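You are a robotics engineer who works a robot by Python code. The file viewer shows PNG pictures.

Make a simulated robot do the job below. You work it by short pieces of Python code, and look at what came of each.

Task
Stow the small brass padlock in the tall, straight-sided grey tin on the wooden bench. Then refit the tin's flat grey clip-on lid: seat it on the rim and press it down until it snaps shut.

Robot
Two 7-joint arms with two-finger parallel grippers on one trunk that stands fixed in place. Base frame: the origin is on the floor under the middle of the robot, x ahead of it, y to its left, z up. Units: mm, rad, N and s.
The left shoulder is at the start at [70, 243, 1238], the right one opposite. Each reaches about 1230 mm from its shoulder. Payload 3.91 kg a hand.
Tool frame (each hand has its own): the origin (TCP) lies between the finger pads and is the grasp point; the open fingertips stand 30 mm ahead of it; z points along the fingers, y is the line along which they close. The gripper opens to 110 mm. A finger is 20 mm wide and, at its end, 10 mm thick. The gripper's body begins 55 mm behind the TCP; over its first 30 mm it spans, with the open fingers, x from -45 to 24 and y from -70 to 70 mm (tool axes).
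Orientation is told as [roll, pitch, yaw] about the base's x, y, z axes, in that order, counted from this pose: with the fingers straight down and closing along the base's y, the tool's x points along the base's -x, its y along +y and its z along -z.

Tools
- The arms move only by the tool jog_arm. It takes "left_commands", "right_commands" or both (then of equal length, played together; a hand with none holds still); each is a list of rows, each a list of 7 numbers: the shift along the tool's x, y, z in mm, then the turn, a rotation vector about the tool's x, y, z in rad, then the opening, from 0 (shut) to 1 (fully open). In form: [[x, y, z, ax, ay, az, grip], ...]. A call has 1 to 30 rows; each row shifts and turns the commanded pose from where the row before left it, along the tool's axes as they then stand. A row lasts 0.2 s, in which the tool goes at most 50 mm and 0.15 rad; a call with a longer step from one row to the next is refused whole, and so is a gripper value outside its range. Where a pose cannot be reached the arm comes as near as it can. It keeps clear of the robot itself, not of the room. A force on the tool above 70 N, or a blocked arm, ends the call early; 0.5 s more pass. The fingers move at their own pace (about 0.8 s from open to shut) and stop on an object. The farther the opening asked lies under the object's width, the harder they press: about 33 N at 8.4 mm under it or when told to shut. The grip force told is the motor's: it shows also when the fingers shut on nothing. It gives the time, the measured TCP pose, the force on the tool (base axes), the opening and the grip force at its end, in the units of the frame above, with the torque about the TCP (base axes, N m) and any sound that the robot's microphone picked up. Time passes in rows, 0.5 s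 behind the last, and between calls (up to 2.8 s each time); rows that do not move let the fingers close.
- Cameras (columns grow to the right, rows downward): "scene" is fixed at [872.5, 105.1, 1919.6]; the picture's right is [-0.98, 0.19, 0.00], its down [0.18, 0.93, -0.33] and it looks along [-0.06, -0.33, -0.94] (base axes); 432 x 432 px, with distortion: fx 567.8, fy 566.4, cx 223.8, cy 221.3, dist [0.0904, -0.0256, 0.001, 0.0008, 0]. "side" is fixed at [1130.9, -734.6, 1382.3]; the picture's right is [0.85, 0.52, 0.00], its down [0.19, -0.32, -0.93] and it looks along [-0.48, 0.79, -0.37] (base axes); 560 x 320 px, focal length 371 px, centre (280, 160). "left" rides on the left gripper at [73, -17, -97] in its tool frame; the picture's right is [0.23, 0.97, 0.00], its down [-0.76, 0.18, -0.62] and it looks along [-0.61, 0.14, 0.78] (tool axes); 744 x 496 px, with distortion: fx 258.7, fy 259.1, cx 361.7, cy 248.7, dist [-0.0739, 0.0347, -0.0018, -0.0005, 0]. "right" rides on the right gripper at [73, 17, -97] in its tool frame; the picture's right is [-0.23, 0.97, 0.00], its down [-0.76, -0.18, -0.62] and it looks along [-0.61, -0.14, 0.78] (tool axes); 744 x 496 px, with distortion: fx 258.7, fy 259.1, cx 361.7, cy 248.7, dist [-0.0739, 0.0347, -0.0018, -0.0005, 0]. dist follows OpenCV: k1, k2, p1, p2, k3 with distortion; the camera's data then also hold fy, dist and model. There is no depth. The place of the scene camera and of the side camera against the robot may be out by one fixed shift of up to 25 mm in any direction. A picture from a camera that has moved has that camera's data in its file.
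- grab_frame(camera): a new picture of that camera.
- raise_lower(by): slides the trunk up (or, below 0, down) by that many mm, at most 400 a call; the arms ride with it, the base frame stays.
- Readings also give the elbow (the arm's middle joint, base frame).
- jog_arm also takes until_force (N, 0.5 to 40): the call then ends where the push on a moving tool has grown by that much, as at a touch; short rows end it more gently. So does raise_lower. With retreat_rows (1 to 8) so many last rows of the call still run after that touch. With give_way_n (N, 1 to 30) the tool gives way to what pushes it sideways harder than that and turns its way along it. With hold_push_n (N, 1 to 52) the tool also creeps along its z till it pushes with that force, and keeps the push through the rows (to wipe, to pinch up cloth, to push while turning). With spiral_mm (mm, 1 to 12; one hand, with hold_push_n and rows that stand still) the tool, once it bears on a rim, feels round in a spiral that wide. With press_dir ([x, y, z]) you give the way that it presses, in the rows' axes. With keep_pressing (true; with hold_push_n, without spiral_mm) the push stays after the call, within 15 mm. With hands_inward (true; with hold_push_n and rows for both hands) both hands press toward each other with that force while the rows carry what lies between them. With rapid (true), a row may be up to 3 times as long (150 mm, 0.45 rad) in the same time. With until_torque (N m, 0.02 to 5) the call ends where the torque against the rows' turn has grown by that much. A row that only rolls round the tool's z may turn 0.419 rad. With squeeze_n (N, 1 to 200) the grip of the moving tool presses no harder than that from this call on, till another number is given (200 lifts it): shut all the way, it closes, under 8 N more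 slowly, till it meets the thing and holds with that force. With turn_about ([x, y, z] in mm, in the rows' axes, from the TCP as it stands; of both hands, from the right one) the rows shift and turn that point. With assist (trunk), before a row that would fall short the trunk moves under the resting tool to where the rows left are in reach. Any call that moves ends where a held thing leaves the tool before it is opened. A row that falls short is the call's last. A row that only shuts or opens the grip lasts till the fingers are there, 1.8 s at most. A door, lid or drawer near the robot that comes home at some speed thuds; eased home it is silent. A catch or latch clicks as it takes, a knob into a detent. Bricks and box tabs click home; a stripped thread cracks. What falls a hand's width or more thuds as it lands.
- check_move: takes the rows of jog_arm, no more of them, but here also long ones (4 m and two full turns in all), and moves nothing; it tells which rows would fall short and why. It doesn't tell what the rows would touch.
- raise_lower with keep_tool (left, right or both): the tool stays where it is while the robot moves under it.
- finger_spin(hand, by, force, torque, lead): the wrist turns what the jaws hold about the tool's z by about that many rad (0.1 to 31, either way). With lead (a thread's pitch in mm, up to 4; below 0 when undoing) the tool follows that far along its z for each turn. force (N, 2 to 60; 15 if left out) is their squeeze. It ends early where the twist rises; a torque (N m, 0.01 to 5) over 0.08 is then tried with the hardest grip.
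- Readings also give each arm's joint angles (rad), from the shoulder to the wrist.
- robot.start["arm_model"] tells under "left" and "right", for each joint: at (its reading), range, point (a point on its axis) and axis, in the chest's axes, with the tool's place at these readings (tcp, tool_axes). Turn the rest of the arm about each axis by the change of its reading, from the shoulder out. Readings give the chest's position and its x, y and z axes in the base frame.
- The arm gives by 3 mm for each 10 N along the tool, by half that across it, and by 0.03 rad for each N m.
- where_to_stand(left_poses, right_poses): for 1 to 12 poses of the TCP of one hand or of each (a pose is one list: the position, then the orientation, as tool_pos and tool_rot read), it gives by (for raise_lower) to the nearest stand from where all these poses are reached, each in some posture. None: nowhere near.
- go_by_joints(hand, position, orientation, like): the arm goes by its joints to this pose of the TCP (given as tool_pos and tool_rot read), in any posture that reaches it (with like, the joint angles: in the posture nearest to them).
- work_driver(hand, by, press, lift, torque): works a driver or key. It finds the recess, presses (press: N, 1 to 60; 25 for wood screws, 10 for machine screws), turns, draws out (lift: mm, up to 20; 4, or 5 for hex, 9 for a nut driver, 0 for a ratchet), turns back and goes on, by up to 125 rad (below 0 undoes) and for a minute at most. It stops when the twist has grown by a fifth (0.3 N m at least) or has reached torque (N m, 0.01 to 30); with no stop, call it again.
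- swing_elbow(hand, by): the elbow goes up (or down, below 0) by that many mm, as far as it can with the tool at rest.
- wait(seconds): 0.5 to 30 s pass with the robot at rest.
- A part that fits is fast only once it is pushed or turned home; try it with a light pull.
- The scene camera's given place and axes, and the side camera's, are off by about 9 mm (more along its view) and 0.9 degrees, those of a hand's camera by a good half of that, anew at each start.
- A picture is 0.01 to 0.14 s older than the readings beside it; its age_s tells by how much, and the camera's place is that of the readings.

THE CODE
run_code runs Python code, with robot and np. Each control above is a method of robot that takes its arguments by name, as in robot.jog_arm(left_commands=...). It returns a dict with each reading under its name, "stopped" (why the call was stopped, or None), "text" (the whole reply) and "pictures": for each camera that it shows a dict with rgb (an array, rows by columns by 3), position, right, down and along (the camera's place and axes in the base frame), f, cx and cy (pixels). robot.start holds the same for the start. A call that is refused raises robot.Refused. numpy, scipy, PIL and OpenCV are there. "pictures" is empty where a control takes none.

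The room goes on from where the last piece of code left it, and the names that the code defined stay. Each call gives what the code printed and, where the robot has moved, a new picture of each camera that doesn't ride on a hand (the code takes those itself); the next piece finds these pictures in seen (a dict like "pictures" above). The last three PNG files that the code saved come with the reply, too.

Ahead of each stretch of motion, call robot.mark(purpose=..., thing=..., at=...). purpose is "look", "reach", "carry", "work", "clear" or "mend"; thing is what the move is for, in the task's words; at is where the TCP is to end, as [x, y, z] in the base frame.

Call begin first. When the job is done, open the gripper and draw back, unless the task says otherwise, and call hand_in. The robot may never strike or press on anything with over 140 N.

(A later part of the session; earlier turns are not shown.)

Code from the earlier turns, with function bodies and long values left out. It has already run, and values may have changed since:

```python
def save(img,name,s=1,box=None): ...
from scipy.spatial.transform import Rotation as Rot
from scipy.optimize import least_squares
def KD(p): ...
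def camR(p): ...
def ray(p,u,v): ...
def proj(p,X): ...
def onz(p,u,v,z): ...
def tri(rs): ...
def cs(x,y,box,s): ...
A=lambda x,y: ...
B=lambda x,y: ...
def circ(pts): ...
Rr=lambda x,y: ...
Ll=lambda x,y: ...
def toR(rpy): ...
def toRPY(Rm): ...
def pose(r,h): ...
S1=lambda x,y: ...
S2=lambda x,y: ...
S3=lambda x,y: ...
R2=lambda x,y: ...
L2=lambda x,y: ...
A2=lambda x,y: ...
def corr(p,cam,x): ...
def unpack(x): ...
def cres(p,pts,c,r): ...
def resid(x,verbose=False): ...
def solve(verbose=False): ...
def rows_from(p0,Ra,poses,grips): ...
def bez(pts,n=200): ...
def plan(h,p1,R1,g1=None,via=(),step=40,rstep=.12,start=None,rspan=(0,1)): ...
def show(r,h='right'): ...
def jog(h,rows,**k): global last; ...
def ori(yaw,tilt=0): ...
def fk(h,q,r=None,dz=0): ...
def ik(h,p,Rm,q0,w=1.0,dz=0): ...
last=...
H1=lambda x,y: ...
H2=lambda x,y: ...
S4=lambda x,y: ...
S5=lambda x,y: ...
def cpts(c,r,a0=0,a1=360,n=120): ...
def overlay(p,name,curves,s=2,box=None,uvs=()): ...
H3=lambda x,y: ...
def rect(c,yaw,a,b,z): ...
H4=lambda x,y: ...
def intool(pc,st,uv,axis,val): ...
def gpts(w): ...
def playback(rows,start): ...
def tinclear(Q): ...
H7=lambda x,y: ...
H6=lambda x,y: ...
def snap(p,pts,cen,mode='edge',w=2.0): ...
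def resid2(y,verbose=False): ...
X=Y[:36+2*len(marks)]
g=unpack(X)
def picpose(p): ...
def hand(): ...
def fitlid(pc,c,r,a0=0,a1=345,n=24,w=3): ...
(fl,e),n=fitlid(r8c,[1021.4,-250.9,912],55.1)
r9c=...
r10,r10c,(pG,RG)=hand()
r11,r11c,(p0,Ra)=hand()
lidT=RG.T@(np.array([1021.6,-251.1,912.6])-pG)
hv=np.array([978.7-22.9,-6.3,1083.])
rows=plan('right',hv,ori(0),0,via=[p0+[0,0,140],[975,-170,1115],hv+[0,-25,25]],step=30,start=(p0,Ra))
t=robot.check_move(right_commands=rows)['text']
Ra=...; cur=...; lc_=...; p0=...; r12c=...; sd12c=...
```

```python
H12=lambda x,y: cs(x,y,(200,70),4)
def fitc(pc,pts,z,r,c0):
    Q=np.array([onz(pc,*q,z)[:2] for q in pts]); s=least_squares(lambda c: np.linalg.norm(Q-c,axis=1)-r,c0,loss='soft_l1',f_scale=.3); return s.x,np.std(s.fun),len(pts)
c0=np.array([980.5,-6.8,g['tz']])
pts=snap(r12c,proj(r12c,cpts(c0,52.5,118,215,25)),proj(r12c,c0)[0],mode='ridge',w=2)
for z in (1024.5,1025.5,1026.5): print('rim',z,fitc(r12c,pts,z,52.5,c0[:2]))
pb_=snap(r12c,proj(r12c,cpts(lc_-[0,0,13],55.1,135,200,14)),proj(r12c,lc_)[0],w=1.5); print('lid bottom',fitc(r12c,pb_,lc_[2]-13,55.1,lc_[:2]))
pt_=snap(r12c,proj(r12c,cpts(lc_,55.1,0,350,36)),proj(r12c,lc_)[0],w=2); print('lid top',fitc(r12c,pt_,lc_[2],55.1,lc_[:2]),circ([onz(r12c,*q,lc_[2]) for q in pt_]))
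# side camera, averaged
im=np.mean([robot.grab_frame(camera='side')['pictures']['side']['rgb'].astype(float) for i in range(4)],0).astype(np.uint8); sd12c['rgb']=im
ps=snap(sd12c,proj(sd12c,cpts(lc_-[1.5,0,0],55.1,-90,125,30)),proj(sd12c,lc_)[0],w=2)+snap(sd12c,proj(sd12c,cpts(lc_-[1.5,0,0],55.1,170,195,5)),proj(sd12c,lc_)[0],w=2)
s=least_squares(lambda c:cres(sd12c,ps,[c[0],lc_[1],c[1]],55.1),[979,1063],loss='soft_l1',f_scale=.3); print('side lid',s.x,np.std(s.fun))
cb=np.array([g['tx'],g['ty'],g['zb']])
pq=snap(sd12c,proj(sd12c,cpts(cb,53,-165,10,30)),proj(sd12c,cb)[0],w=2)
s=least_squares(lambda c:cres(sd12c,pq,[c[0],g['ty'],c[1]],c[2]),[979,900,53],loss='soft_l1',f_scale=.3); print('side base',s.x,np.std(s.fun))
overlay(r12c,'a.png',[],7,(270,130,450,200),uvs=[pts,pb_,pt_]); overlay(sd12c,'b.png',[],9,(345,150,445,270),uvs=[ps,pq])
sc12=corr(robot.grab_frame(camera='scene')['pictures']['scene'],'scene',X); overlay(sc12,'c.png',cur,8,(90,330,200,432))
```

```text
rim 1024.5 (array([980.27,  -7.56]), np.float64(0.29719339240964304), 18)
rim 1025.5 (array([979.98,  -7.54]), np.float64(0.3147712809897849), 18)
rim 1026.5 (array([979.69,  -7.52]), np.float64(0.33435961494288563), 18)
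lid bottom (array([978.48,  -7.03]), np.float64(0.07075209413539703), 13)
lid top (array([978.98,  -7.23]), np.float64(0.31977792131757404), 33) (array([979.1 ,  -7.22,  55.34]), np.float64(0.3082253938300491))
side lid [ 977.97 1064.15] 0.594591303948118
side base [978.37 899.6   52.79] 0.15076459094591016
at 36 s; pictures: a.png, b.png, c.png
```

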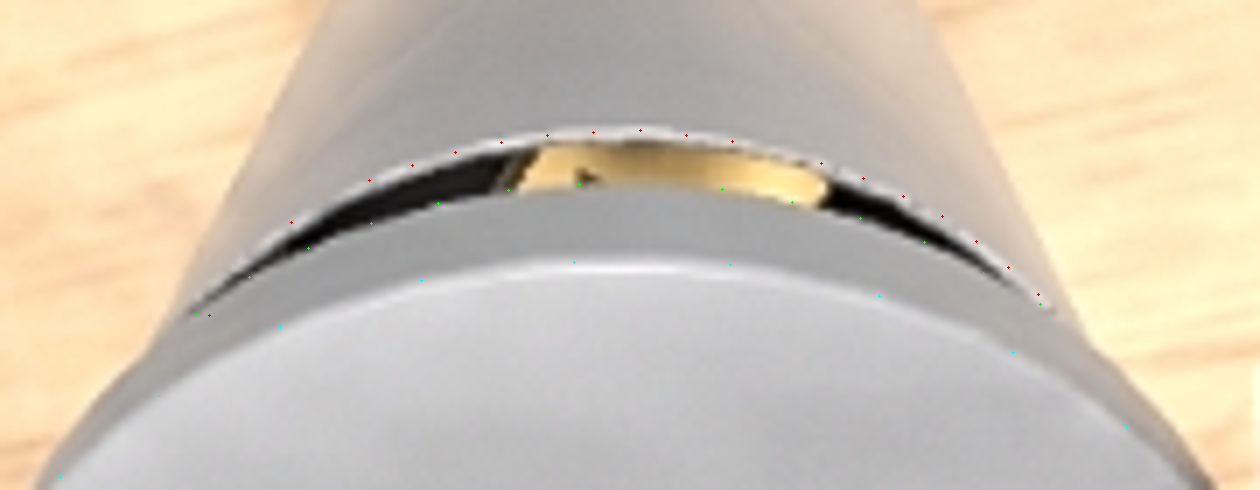

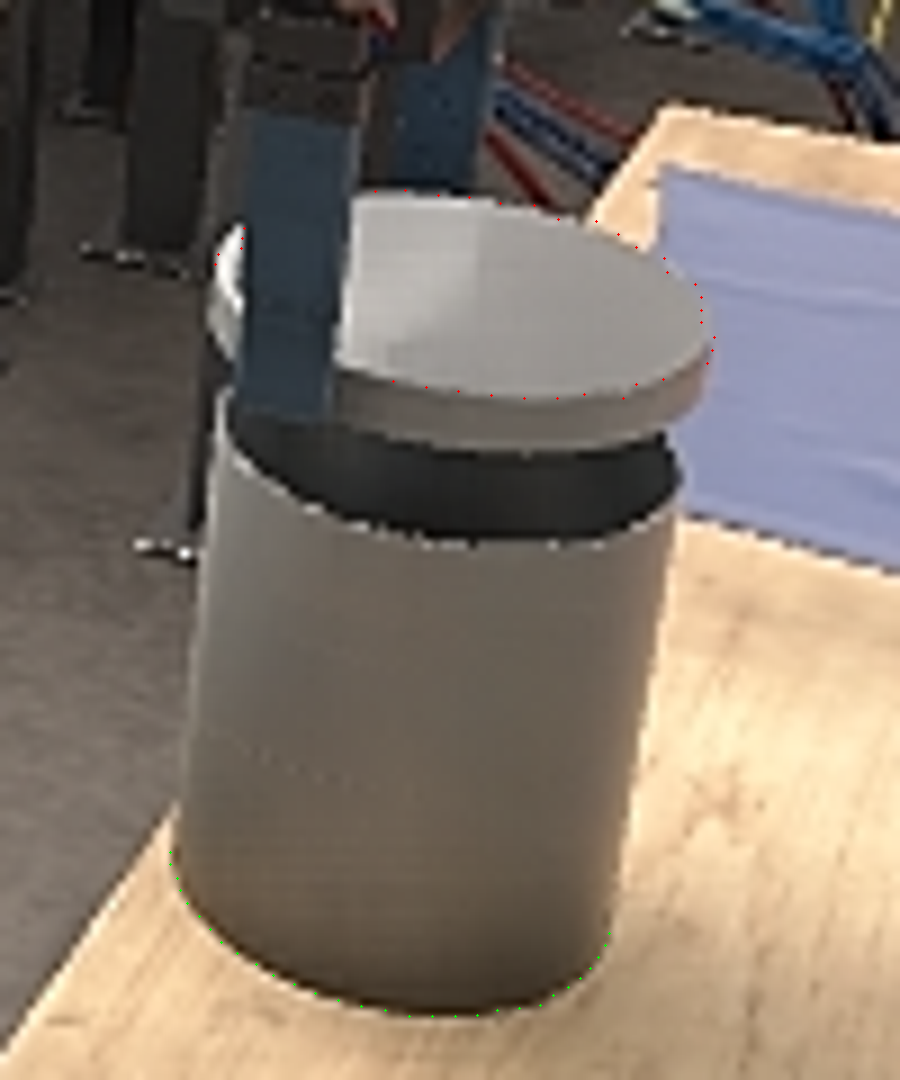

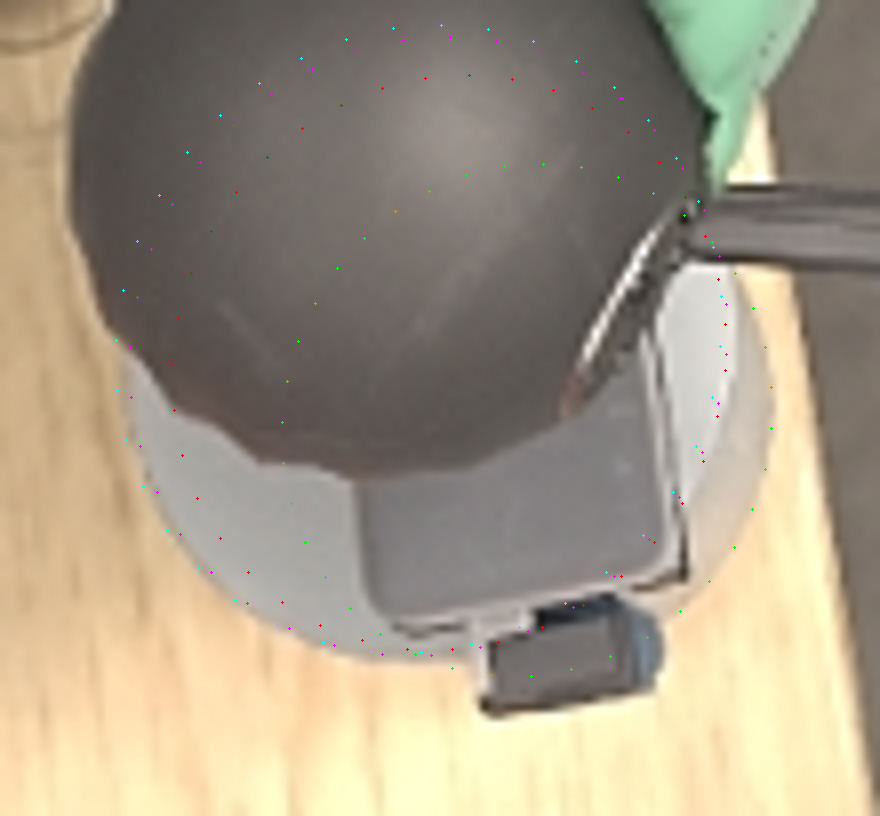

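```python
tg=p0+[1.2,-.3,-20.5]
rows=plan('right',tg,ori(0),0,step=8,start=(p0,Ra))
jog('right',rows); print(tg)
def avg(cam,n=3):
    ps=[robot.grab_frame(camera=cam)['pictures'][cam] for i in range(n)]; p=corr(ps[-1],cam,X); p['rgb']=np.mean([q['rgb'].astype(float) for q in ps],0).astype(np.uint8); return p
def look():
    global p0,Ra,lc_,hc,sdn,scn
    _,hc,(p0,Ra)=hand(); print('pic pose',p0,np.round(toRPY(Ra),4).tolist()); lc_=p0+Ra@lidT; print('lid by pose',lc_)
    sdn=avg('side'); scn=avg('scene')
    cur=[cpts([g['tx'],g['ty'],g['tz']],g['tr'],n=40),cpts([g['tx'],g['ty'],g['zb']],g['tr']+.4,n=40),cpts(lc_,55.1,n=40),cpts(lc_-[0,0,13],55.1,n=40)]
    overlay(hc,'a.png',cur,4,(200,70,530,350)); overlay(sdn,'b.png',cur,9,(345,150,445,270)); overlay(scn,'c.png',cur,8,(90,330,200,432))
look()
```

```text
t 37.9 stopped None pos [956.3, -5.5, 1062.3] rot [-0.013, 0.0, -0.003] F [0.5, -0.5, -0.2] T [0.01, 0.01, 0.03] w 106.9 gf 17.9
  joints [1.726, 0.288, -1.796, 1.183, -1.377, 1.461, -2.271] elbow [591.6, -362.1, 1308.7] chest [13.0, 2.9, 1236.3]
  >> right joints allow a turn about the tool's z of: [5.411, -0.698]
[ 957.24   -7.37 1062.05]
pic pose [ 956.94   -6.04 1062.61] [-0.01, 0.0017, -0.0017]
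lid by pose [ 979.81   -6.45 1043.3 ]
at 38 s; pictures: scene, side, a.png, b.png, c.png
```

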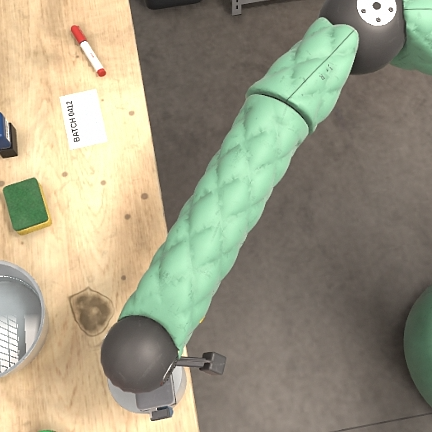

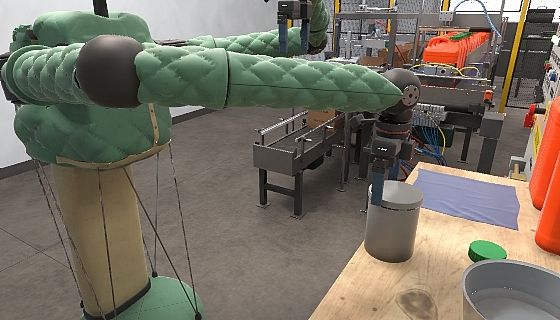

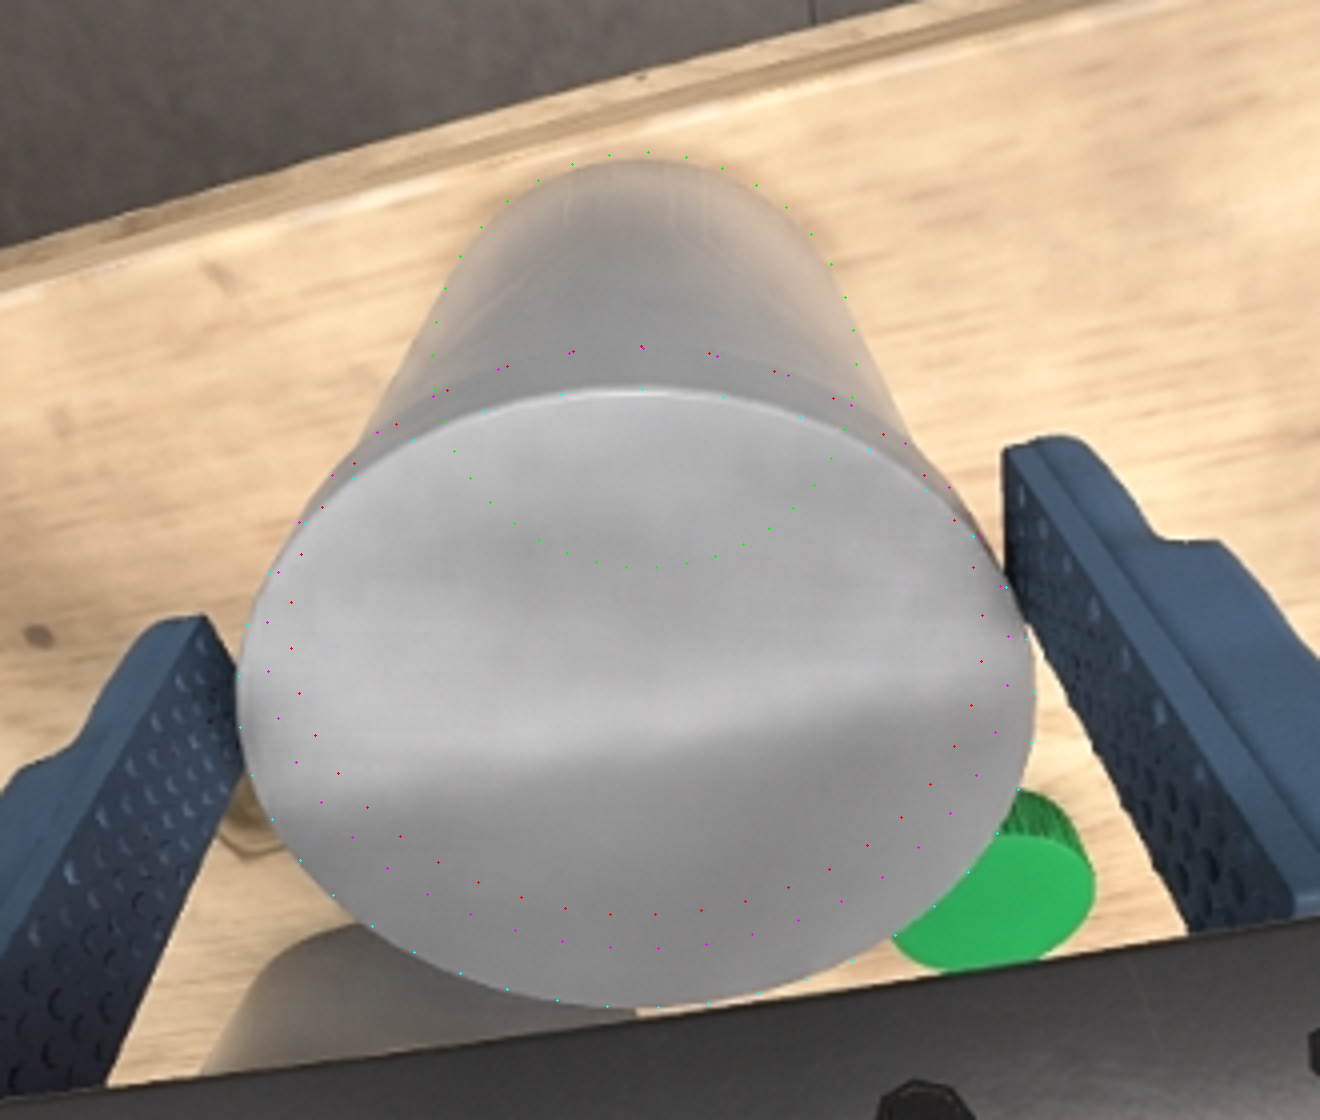

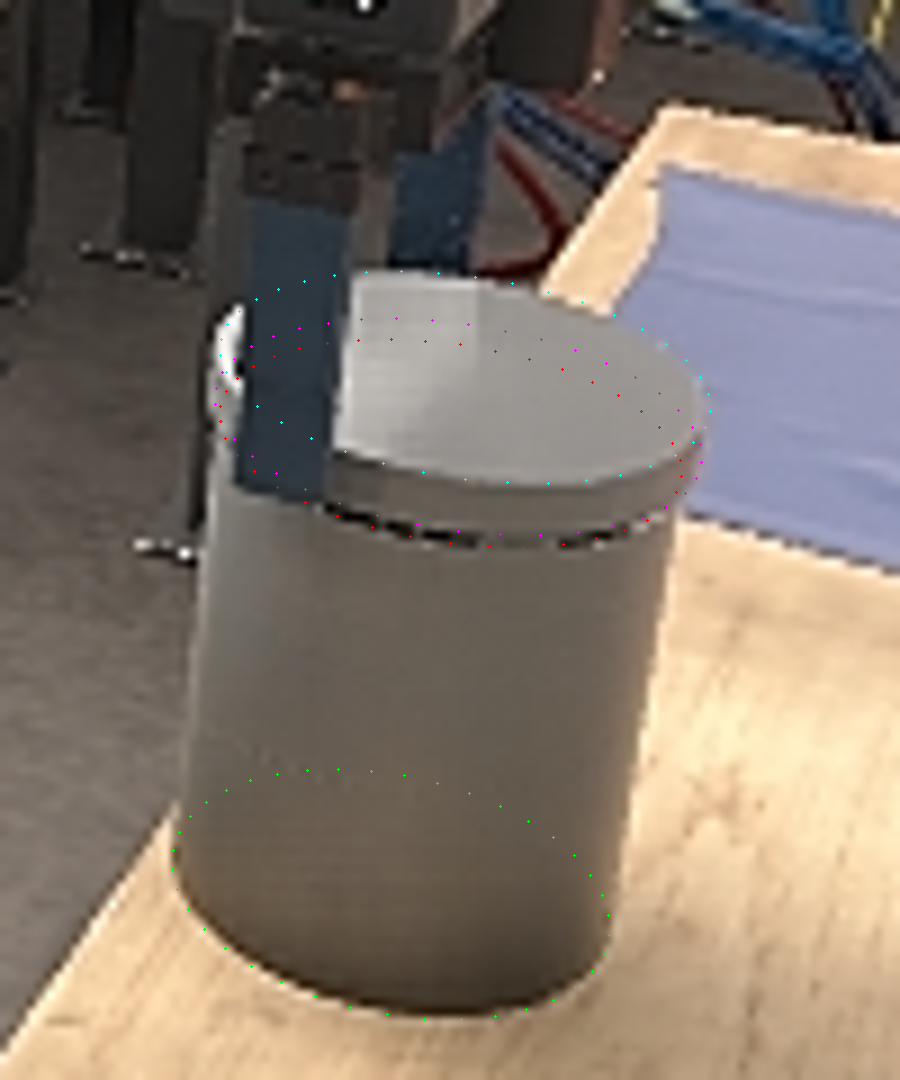

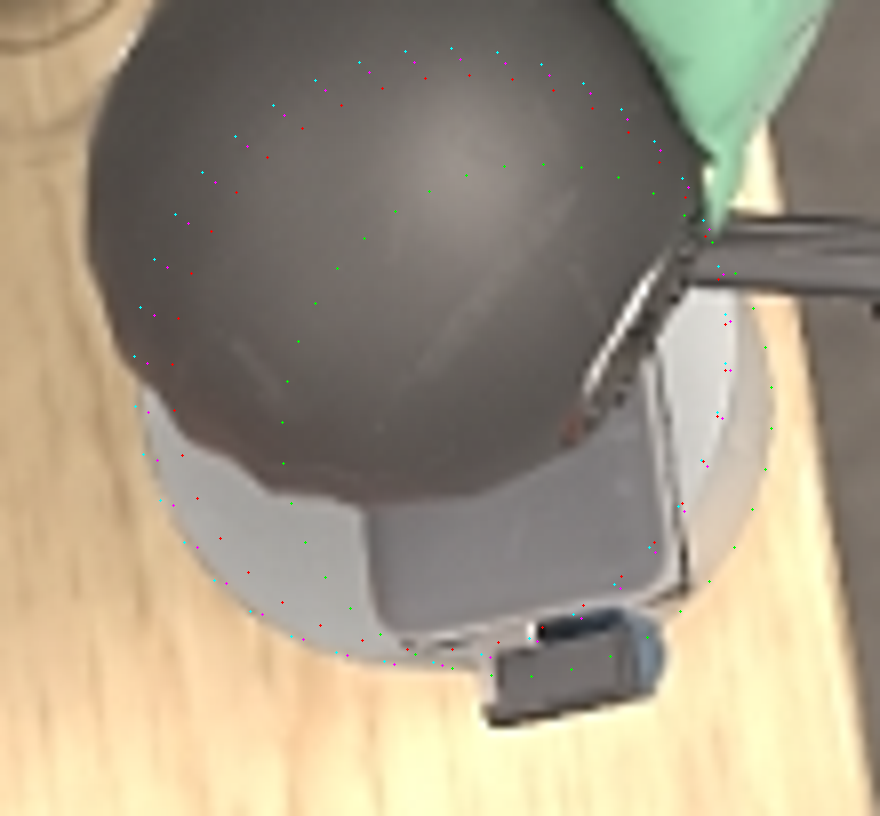

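```python
Rz=Rot.from_rotvec([.007,-.001,0]).as_matrix()@Ra
poses=[(p0+[.4,-.8,-1.2],Rz)]+[(p0+[.4,-.8,-1.2-1.3*i],Rz) for i in range(1,16)]
rows=rows_from(p0,Ra,poses,[0]*len(poses))
robot.mark(purpose='carry',thing='flat grey clip-on lid',at=[957.3,-6.9,1048.])
jog('right',rows,until_force=3); look()
```

```text
t 40.8 stopped stopped in row 12 (right hand): the force on the tool changed by as much as was asked; the commanded pose now lies on the row's line, as far along as the tool got pos [957.4, -5.1, 1048.7] rot [-0.002, 0.0, -0.002] F [0.4, 0.0, 1.0] T [-0.01, -0.01, -0.03] w 106.6 gf 17.9
  joints [1.71, 0.29, -1.796, 1.185, -1.384, 1.445, -2.269] elbow [594.7, -363.6, 1301.5] chest [13.0, 2.8, 1236.3]
  >> right joints allow a turn about the tool's z of: [5.411, -0.698]
  >> stopped in row 12 (right hand): the force on the tool changed by as much as was asked; the commanded pose now lies on the row's line, as far along as the tool got
pic pose [ 958.26   -4.93 1049.14] [-0.0021, 0.0006, -0.001]
lid by pose [ 981.16   -5.16 1029.86]
at 41 s; pictures: scene, side, a.png, b.png, c.png
```

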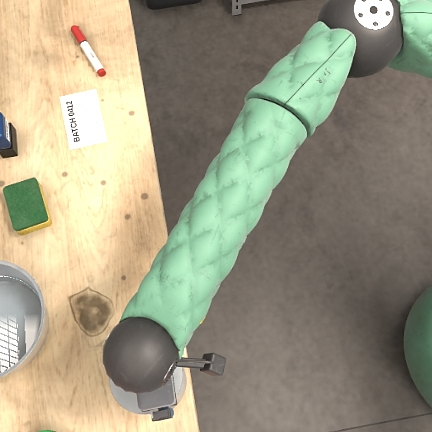

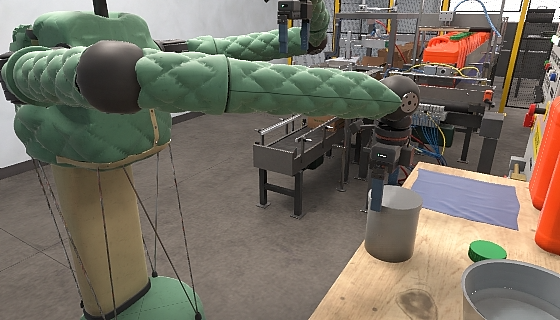

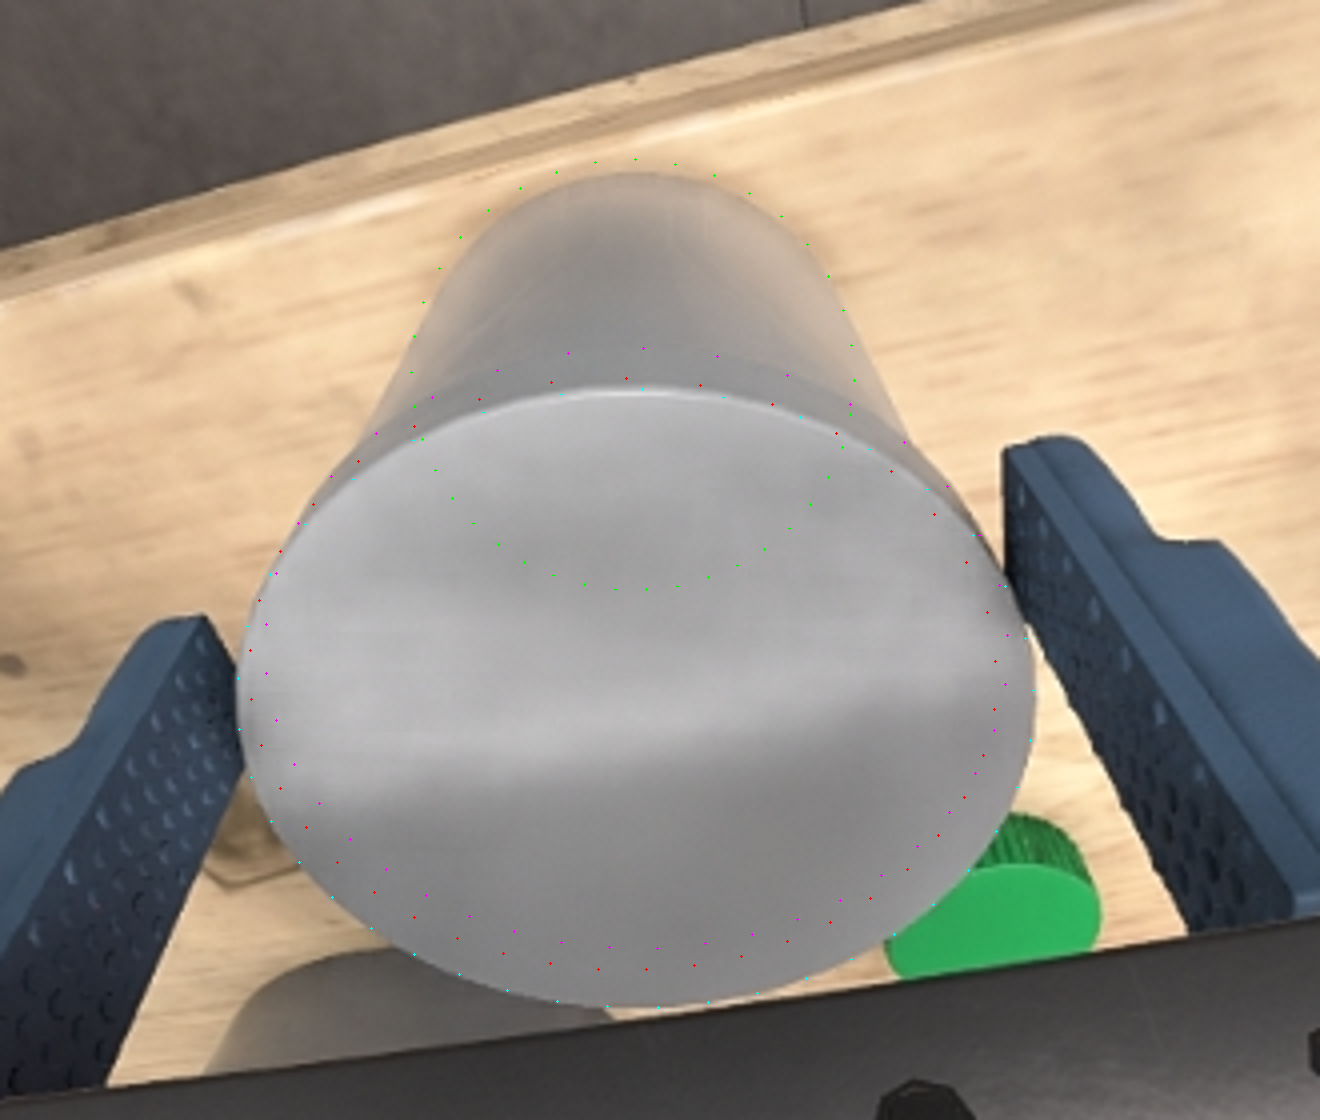

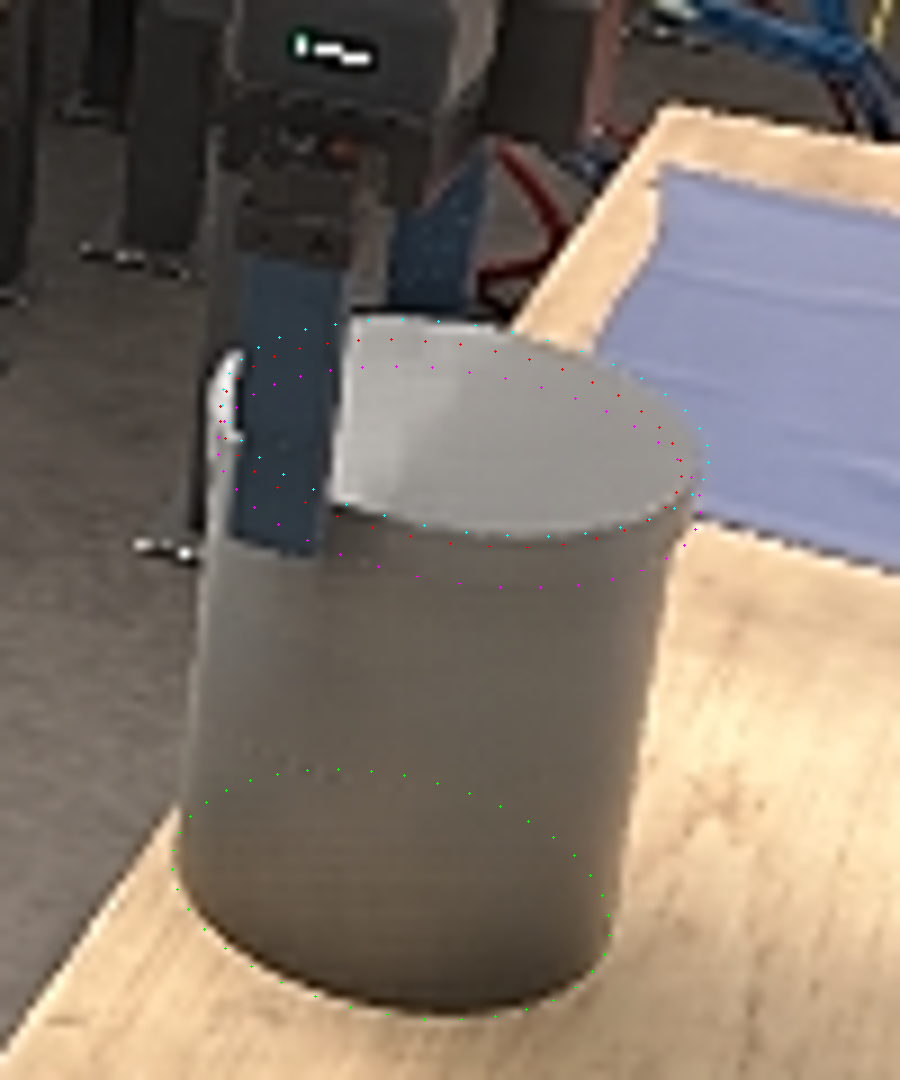

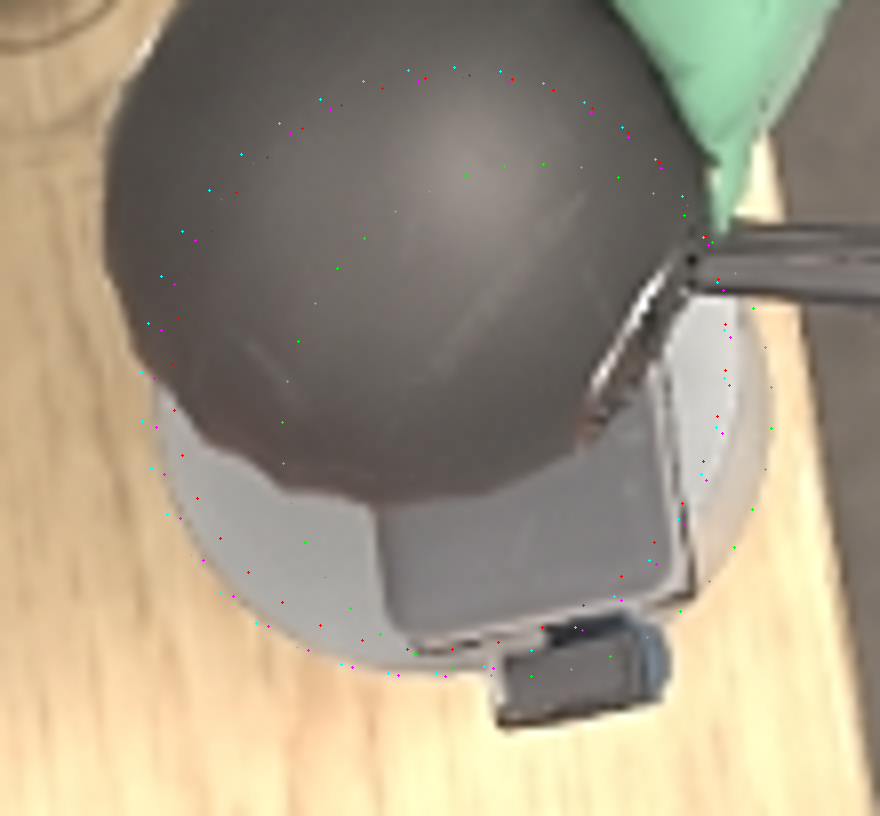

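```python
seat=p0.copy(); seatR=Ra.copy(); hc_seat=hc; sd_seat=sdn
robot.mark(purpose='clear',thing='flat grey clip-on lid',at=[float(v) for v in seat+[-4,0,22]])
jog('right',[[0,0,0,0,0,0,1.]],squeeze_n=200)
if last['right_grip_width']>109:
    offs=[[-2.5,0,2],[-4,0,9],[-3,0,18],[2,0,25],[10,0,27],[18,0,26],[22,0,23],[23,0,20]]
    gs=[1,1,1,1,.7,.4,.15,.05]
    rows=rows_from(seat,seatR,[(seat+o,seatR) for o in offs],gs)
    robot.mark(purpose='reach',thing='flat grey clip-on lid',at=[float(v) for v in seat+[23,0,11]])
    jog('right',rows)
    _,hc,(p0,Ra)=hand(); print(p0); sdn=avg('side'); sd_pre=sdn; hc_pre=hc
    cur=[cpts(lc_,55.1,n=40),cpts(lc_-[0,0,13],55.1,n=40),[p0+Ra@[0,0,30],[p0[0],p0[1],lc_[2]]]]
    overlay(hc,'a.png',cur,3,(200,70,530,350)); overlay(sdn,'b.png',cur,9,(345,150,445,270))
```

```text
t 41.7 stopped None pos [957.5, -5.6, 1048.4] rot [-0.003, 0.002, -0.002] F [-0.4, 1.1, 0.2] T [-0.01, -0.02, 0.01] w 109.9 gf 0.0
  joints [1.71, 0.29, -1.796, 1.185, -1.384, 1.447, -2.271] elbow [593.1, -360.5, 1300.4] chest [13.0, 2.8, 1236.3]
  >> right joints allow a turn about the tool's z of: [5.411, -0.698]
t 43.8 stopped None pos [979.8, -5.6, 1069.9] rot [0.001, 0.002, -0.001] F [0.1, 0.3, 0.3] T [0.02, 0.02, 0.01] w 5.7 gf 0.1
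  joints [1.716, 0.26, -1.778, 1.098, -1.374, 1.475, -2.327] elbow [596.8, -348.4, 1305.3] chest [13.1, 2.7, 1236.3]
  >> right joints allow a turn about the tool's z of: [5.585, -0.524]
[ 980.21   -7.3  1068.6 ]
at 44 s; pictures: scene, side, a.png, b.png
```

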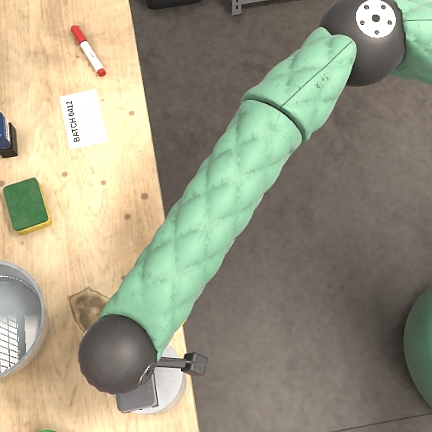

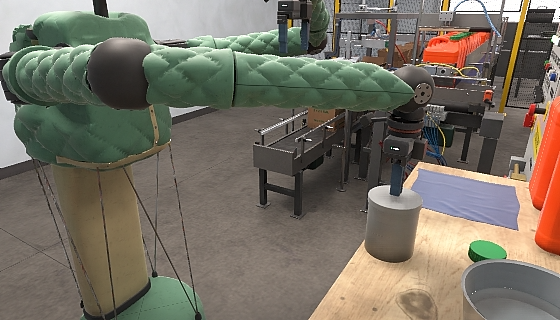

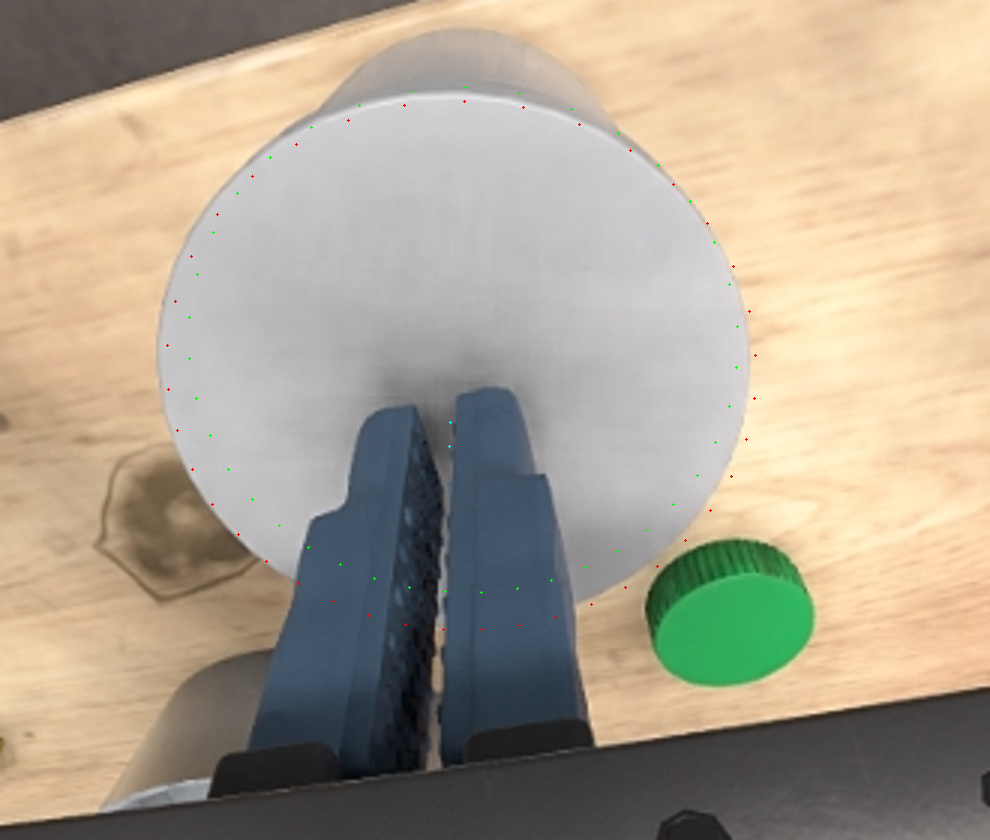

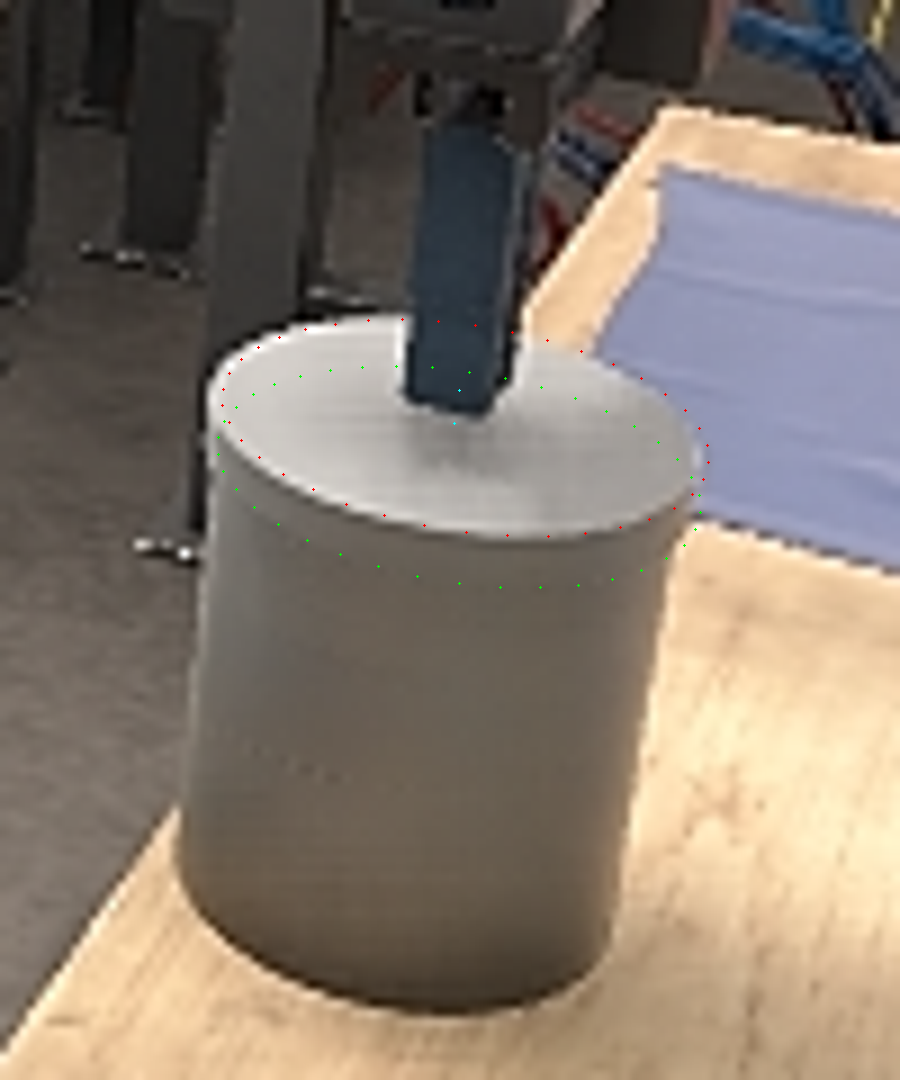

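```python
robot.mark(purpose='work',thing='flat grey clip-on lid',at=[980.,-6.5,1057.])
rows=[[0,0,4,0,0,0,.05]]*2+[[0,0,2,0,0,0,.05]]*12
jog('right',rows,until_force=35)
_,hc,(p0,Ra)=hand(); print(p0); sdn=avg('side')
overlay(hc,'a.png',cur[:2],3,(200,70,530,350)); overlay(sdn,'b.png',cur[:2],9,(345,150,445,270))
```

```text
t 46.9 stopped stopped in row 13 (right hand): the force on the tool changed by as much as was asked; the commanded pose now lies on the row's line, as far along as the tool got pos [981.5, -5.1, 1059.9] rot [-0.001, 0.0, -0.001] F [2.2, 0.9, 3.0] T [0.0, -0.06, 0.01] w 5.7 gf 0.1
  joints [1.703, 0.258, -1.777, 1.093, -1.384, 1.47, -2.328] elbow [598.8, -345.9, 1299.9] chest [13.2, 2.6, 1236.1]
  >> right joints allow a turn about the tool's z of: [5.411, -0.524]
  >> heard: snap
  >> stopped in row 13 (right hand): the force on the tool changed by as much as was asked; the commanded pose now lies on the row's line, as far along as the tool got
[ 983.05   -5.71 1060.62]
at 47 s; pictures: scene, side, a.png, b.png
```

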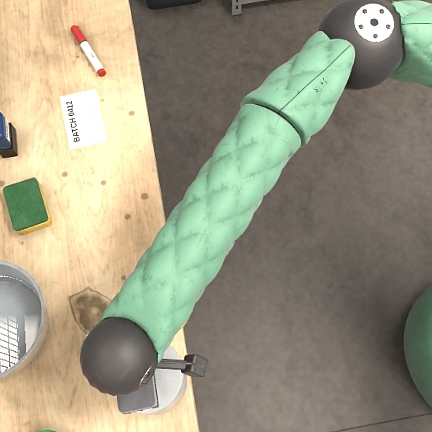

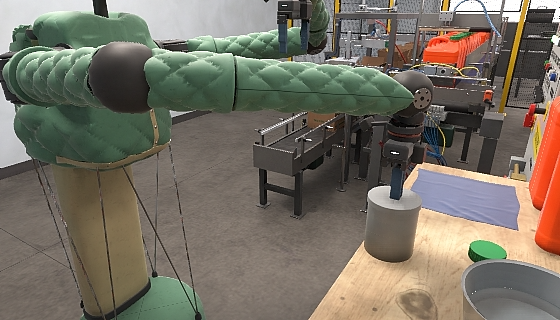

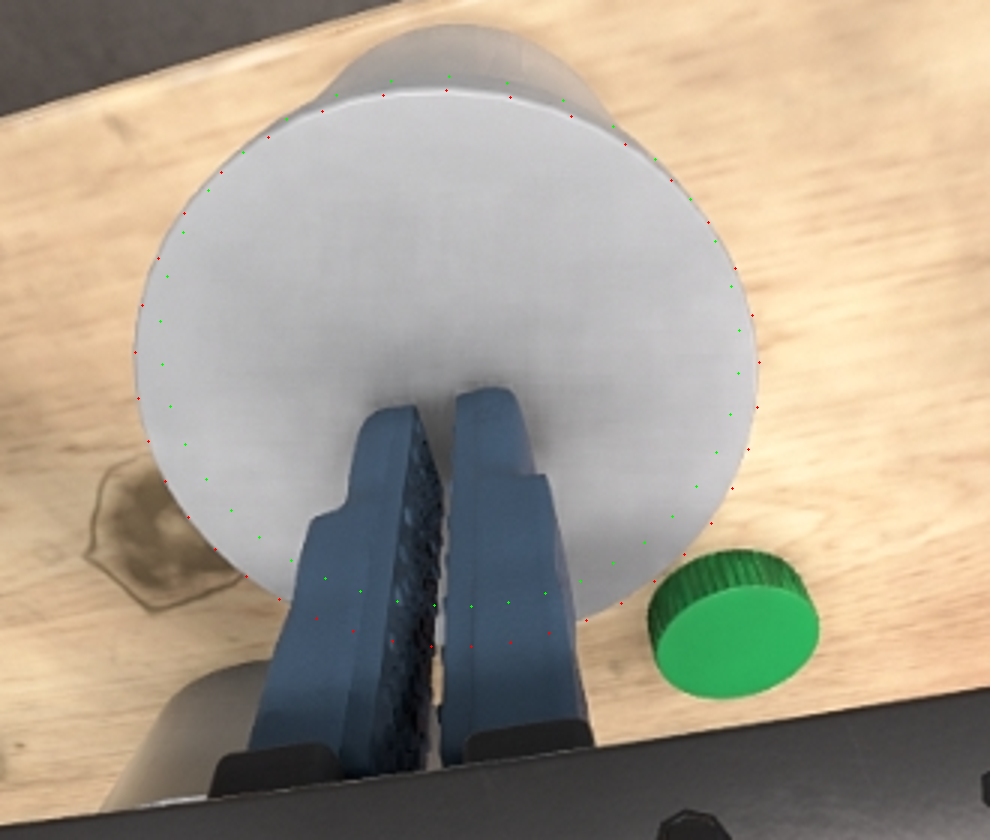

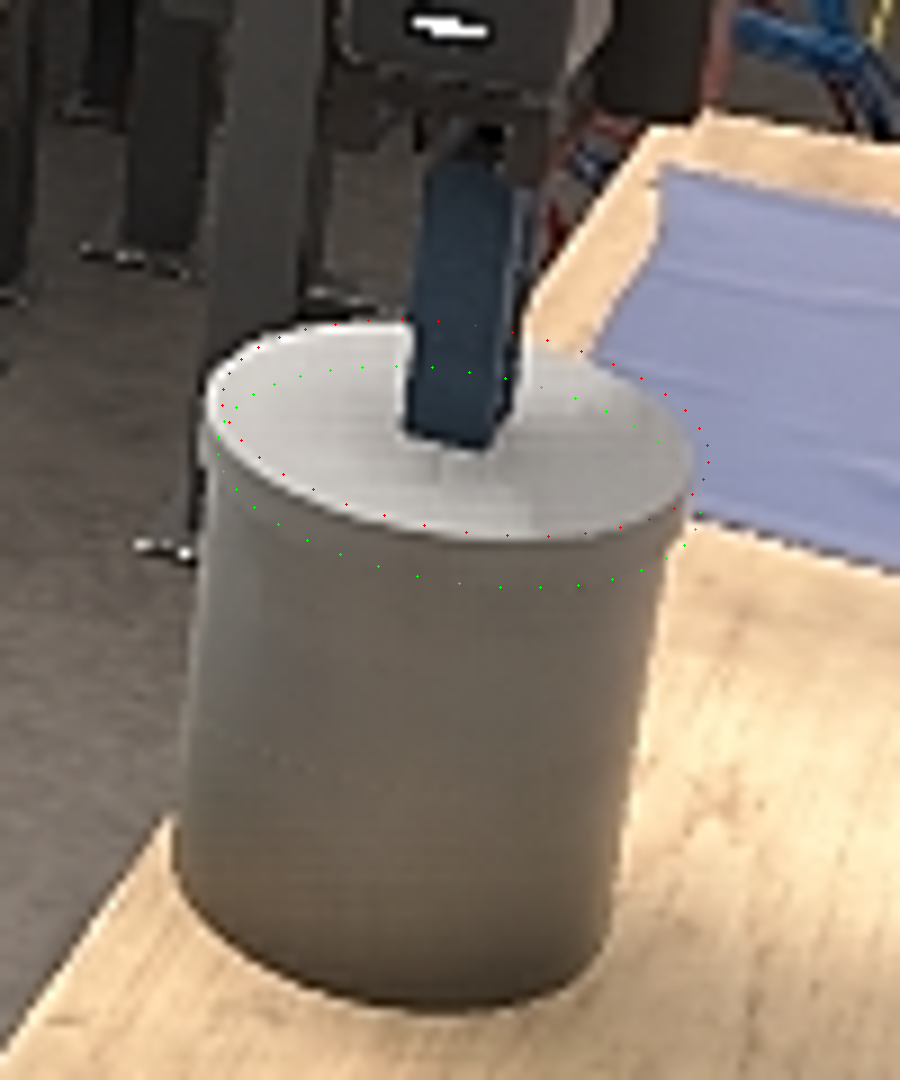

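```python
c_=np.array([981.2,-5.2,p0[2]-30.3])
pts=snap(hc,proj(hc,cpts(c_,55.1,50,310,30)),proj(hc,c_)[0],w=3); cc,e,n=fitc(hc,pts,c_[2],55.1,c_[:2]); print(cc,e,n,p0)
sd_snap=sdn
d=np.array([cc[0]-24.5-p0[0],cc[1]-p0[1],-10.5]); print(d)
offs=[[0,0,4],[-4,0,9],[-12,0,12],[-20,d[1],12],[d[0]-2,d[1],11],[d[0]-6,d[1],9],[d[0]-7,d[1],6],[d[0]-7,d[1],2],[d[0]-6.5,d[1],-3],[d[0]-5,d[1],-7.5],[d[0]-2.5,d[1],-10],d]
gs=[.05,.35,.7,1,1,1,1,1,1,1,1,1]
rows=rows_from(p0,Ra,[(p0+o,Ra) for o in offs],gs)
robot.mark(purpose='reach',thing='flat grey clip-on lid',at=[float(v) for v in p0+d])
jog('right',rows,until_force=6)
_,hc,(p0,Ra)=hand(); print(p0); sdn=avg('side'); sd_a=sdn
lc_=p0+Ra@lidT
overlay(hc,'a.png',[cpts(lc_,55.1,n=40)],3,(200,70,530,350)); overlay(sdn,'b.png',[cpts([g['tx'],g['ty'],g['zb']],g['tr']+.4,n=40)],8,(345,150,445,270))
```

```text
[980.61  -5.45] 0.5852977772295541 29 [ 983.05   -5.71 1060.62]
[-26.95   0.26 -10.5 ]
t 50.4 stopped None pos [954.9, -6.6, 1048.2] rot [-0.001, 0.001, 0.001] F [0.8, 0.6, -1.0] T [0.0, 0.0, 0.0] w 110.2 gf 0.0
  joints [1.7, 0.297, -1.778, 1.197, -1.4, 1.454, -2.265] elbow [595.7, -367.0, 1298.9] chest [13.0, 2.7, 1236.3]
  >> right joints allow a turn about the tool's z of: [5.411, -0.698]
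[ 954.58   -5.82 1047.41]
at 50 s; pictures: scene, side, a.png, b.png
```

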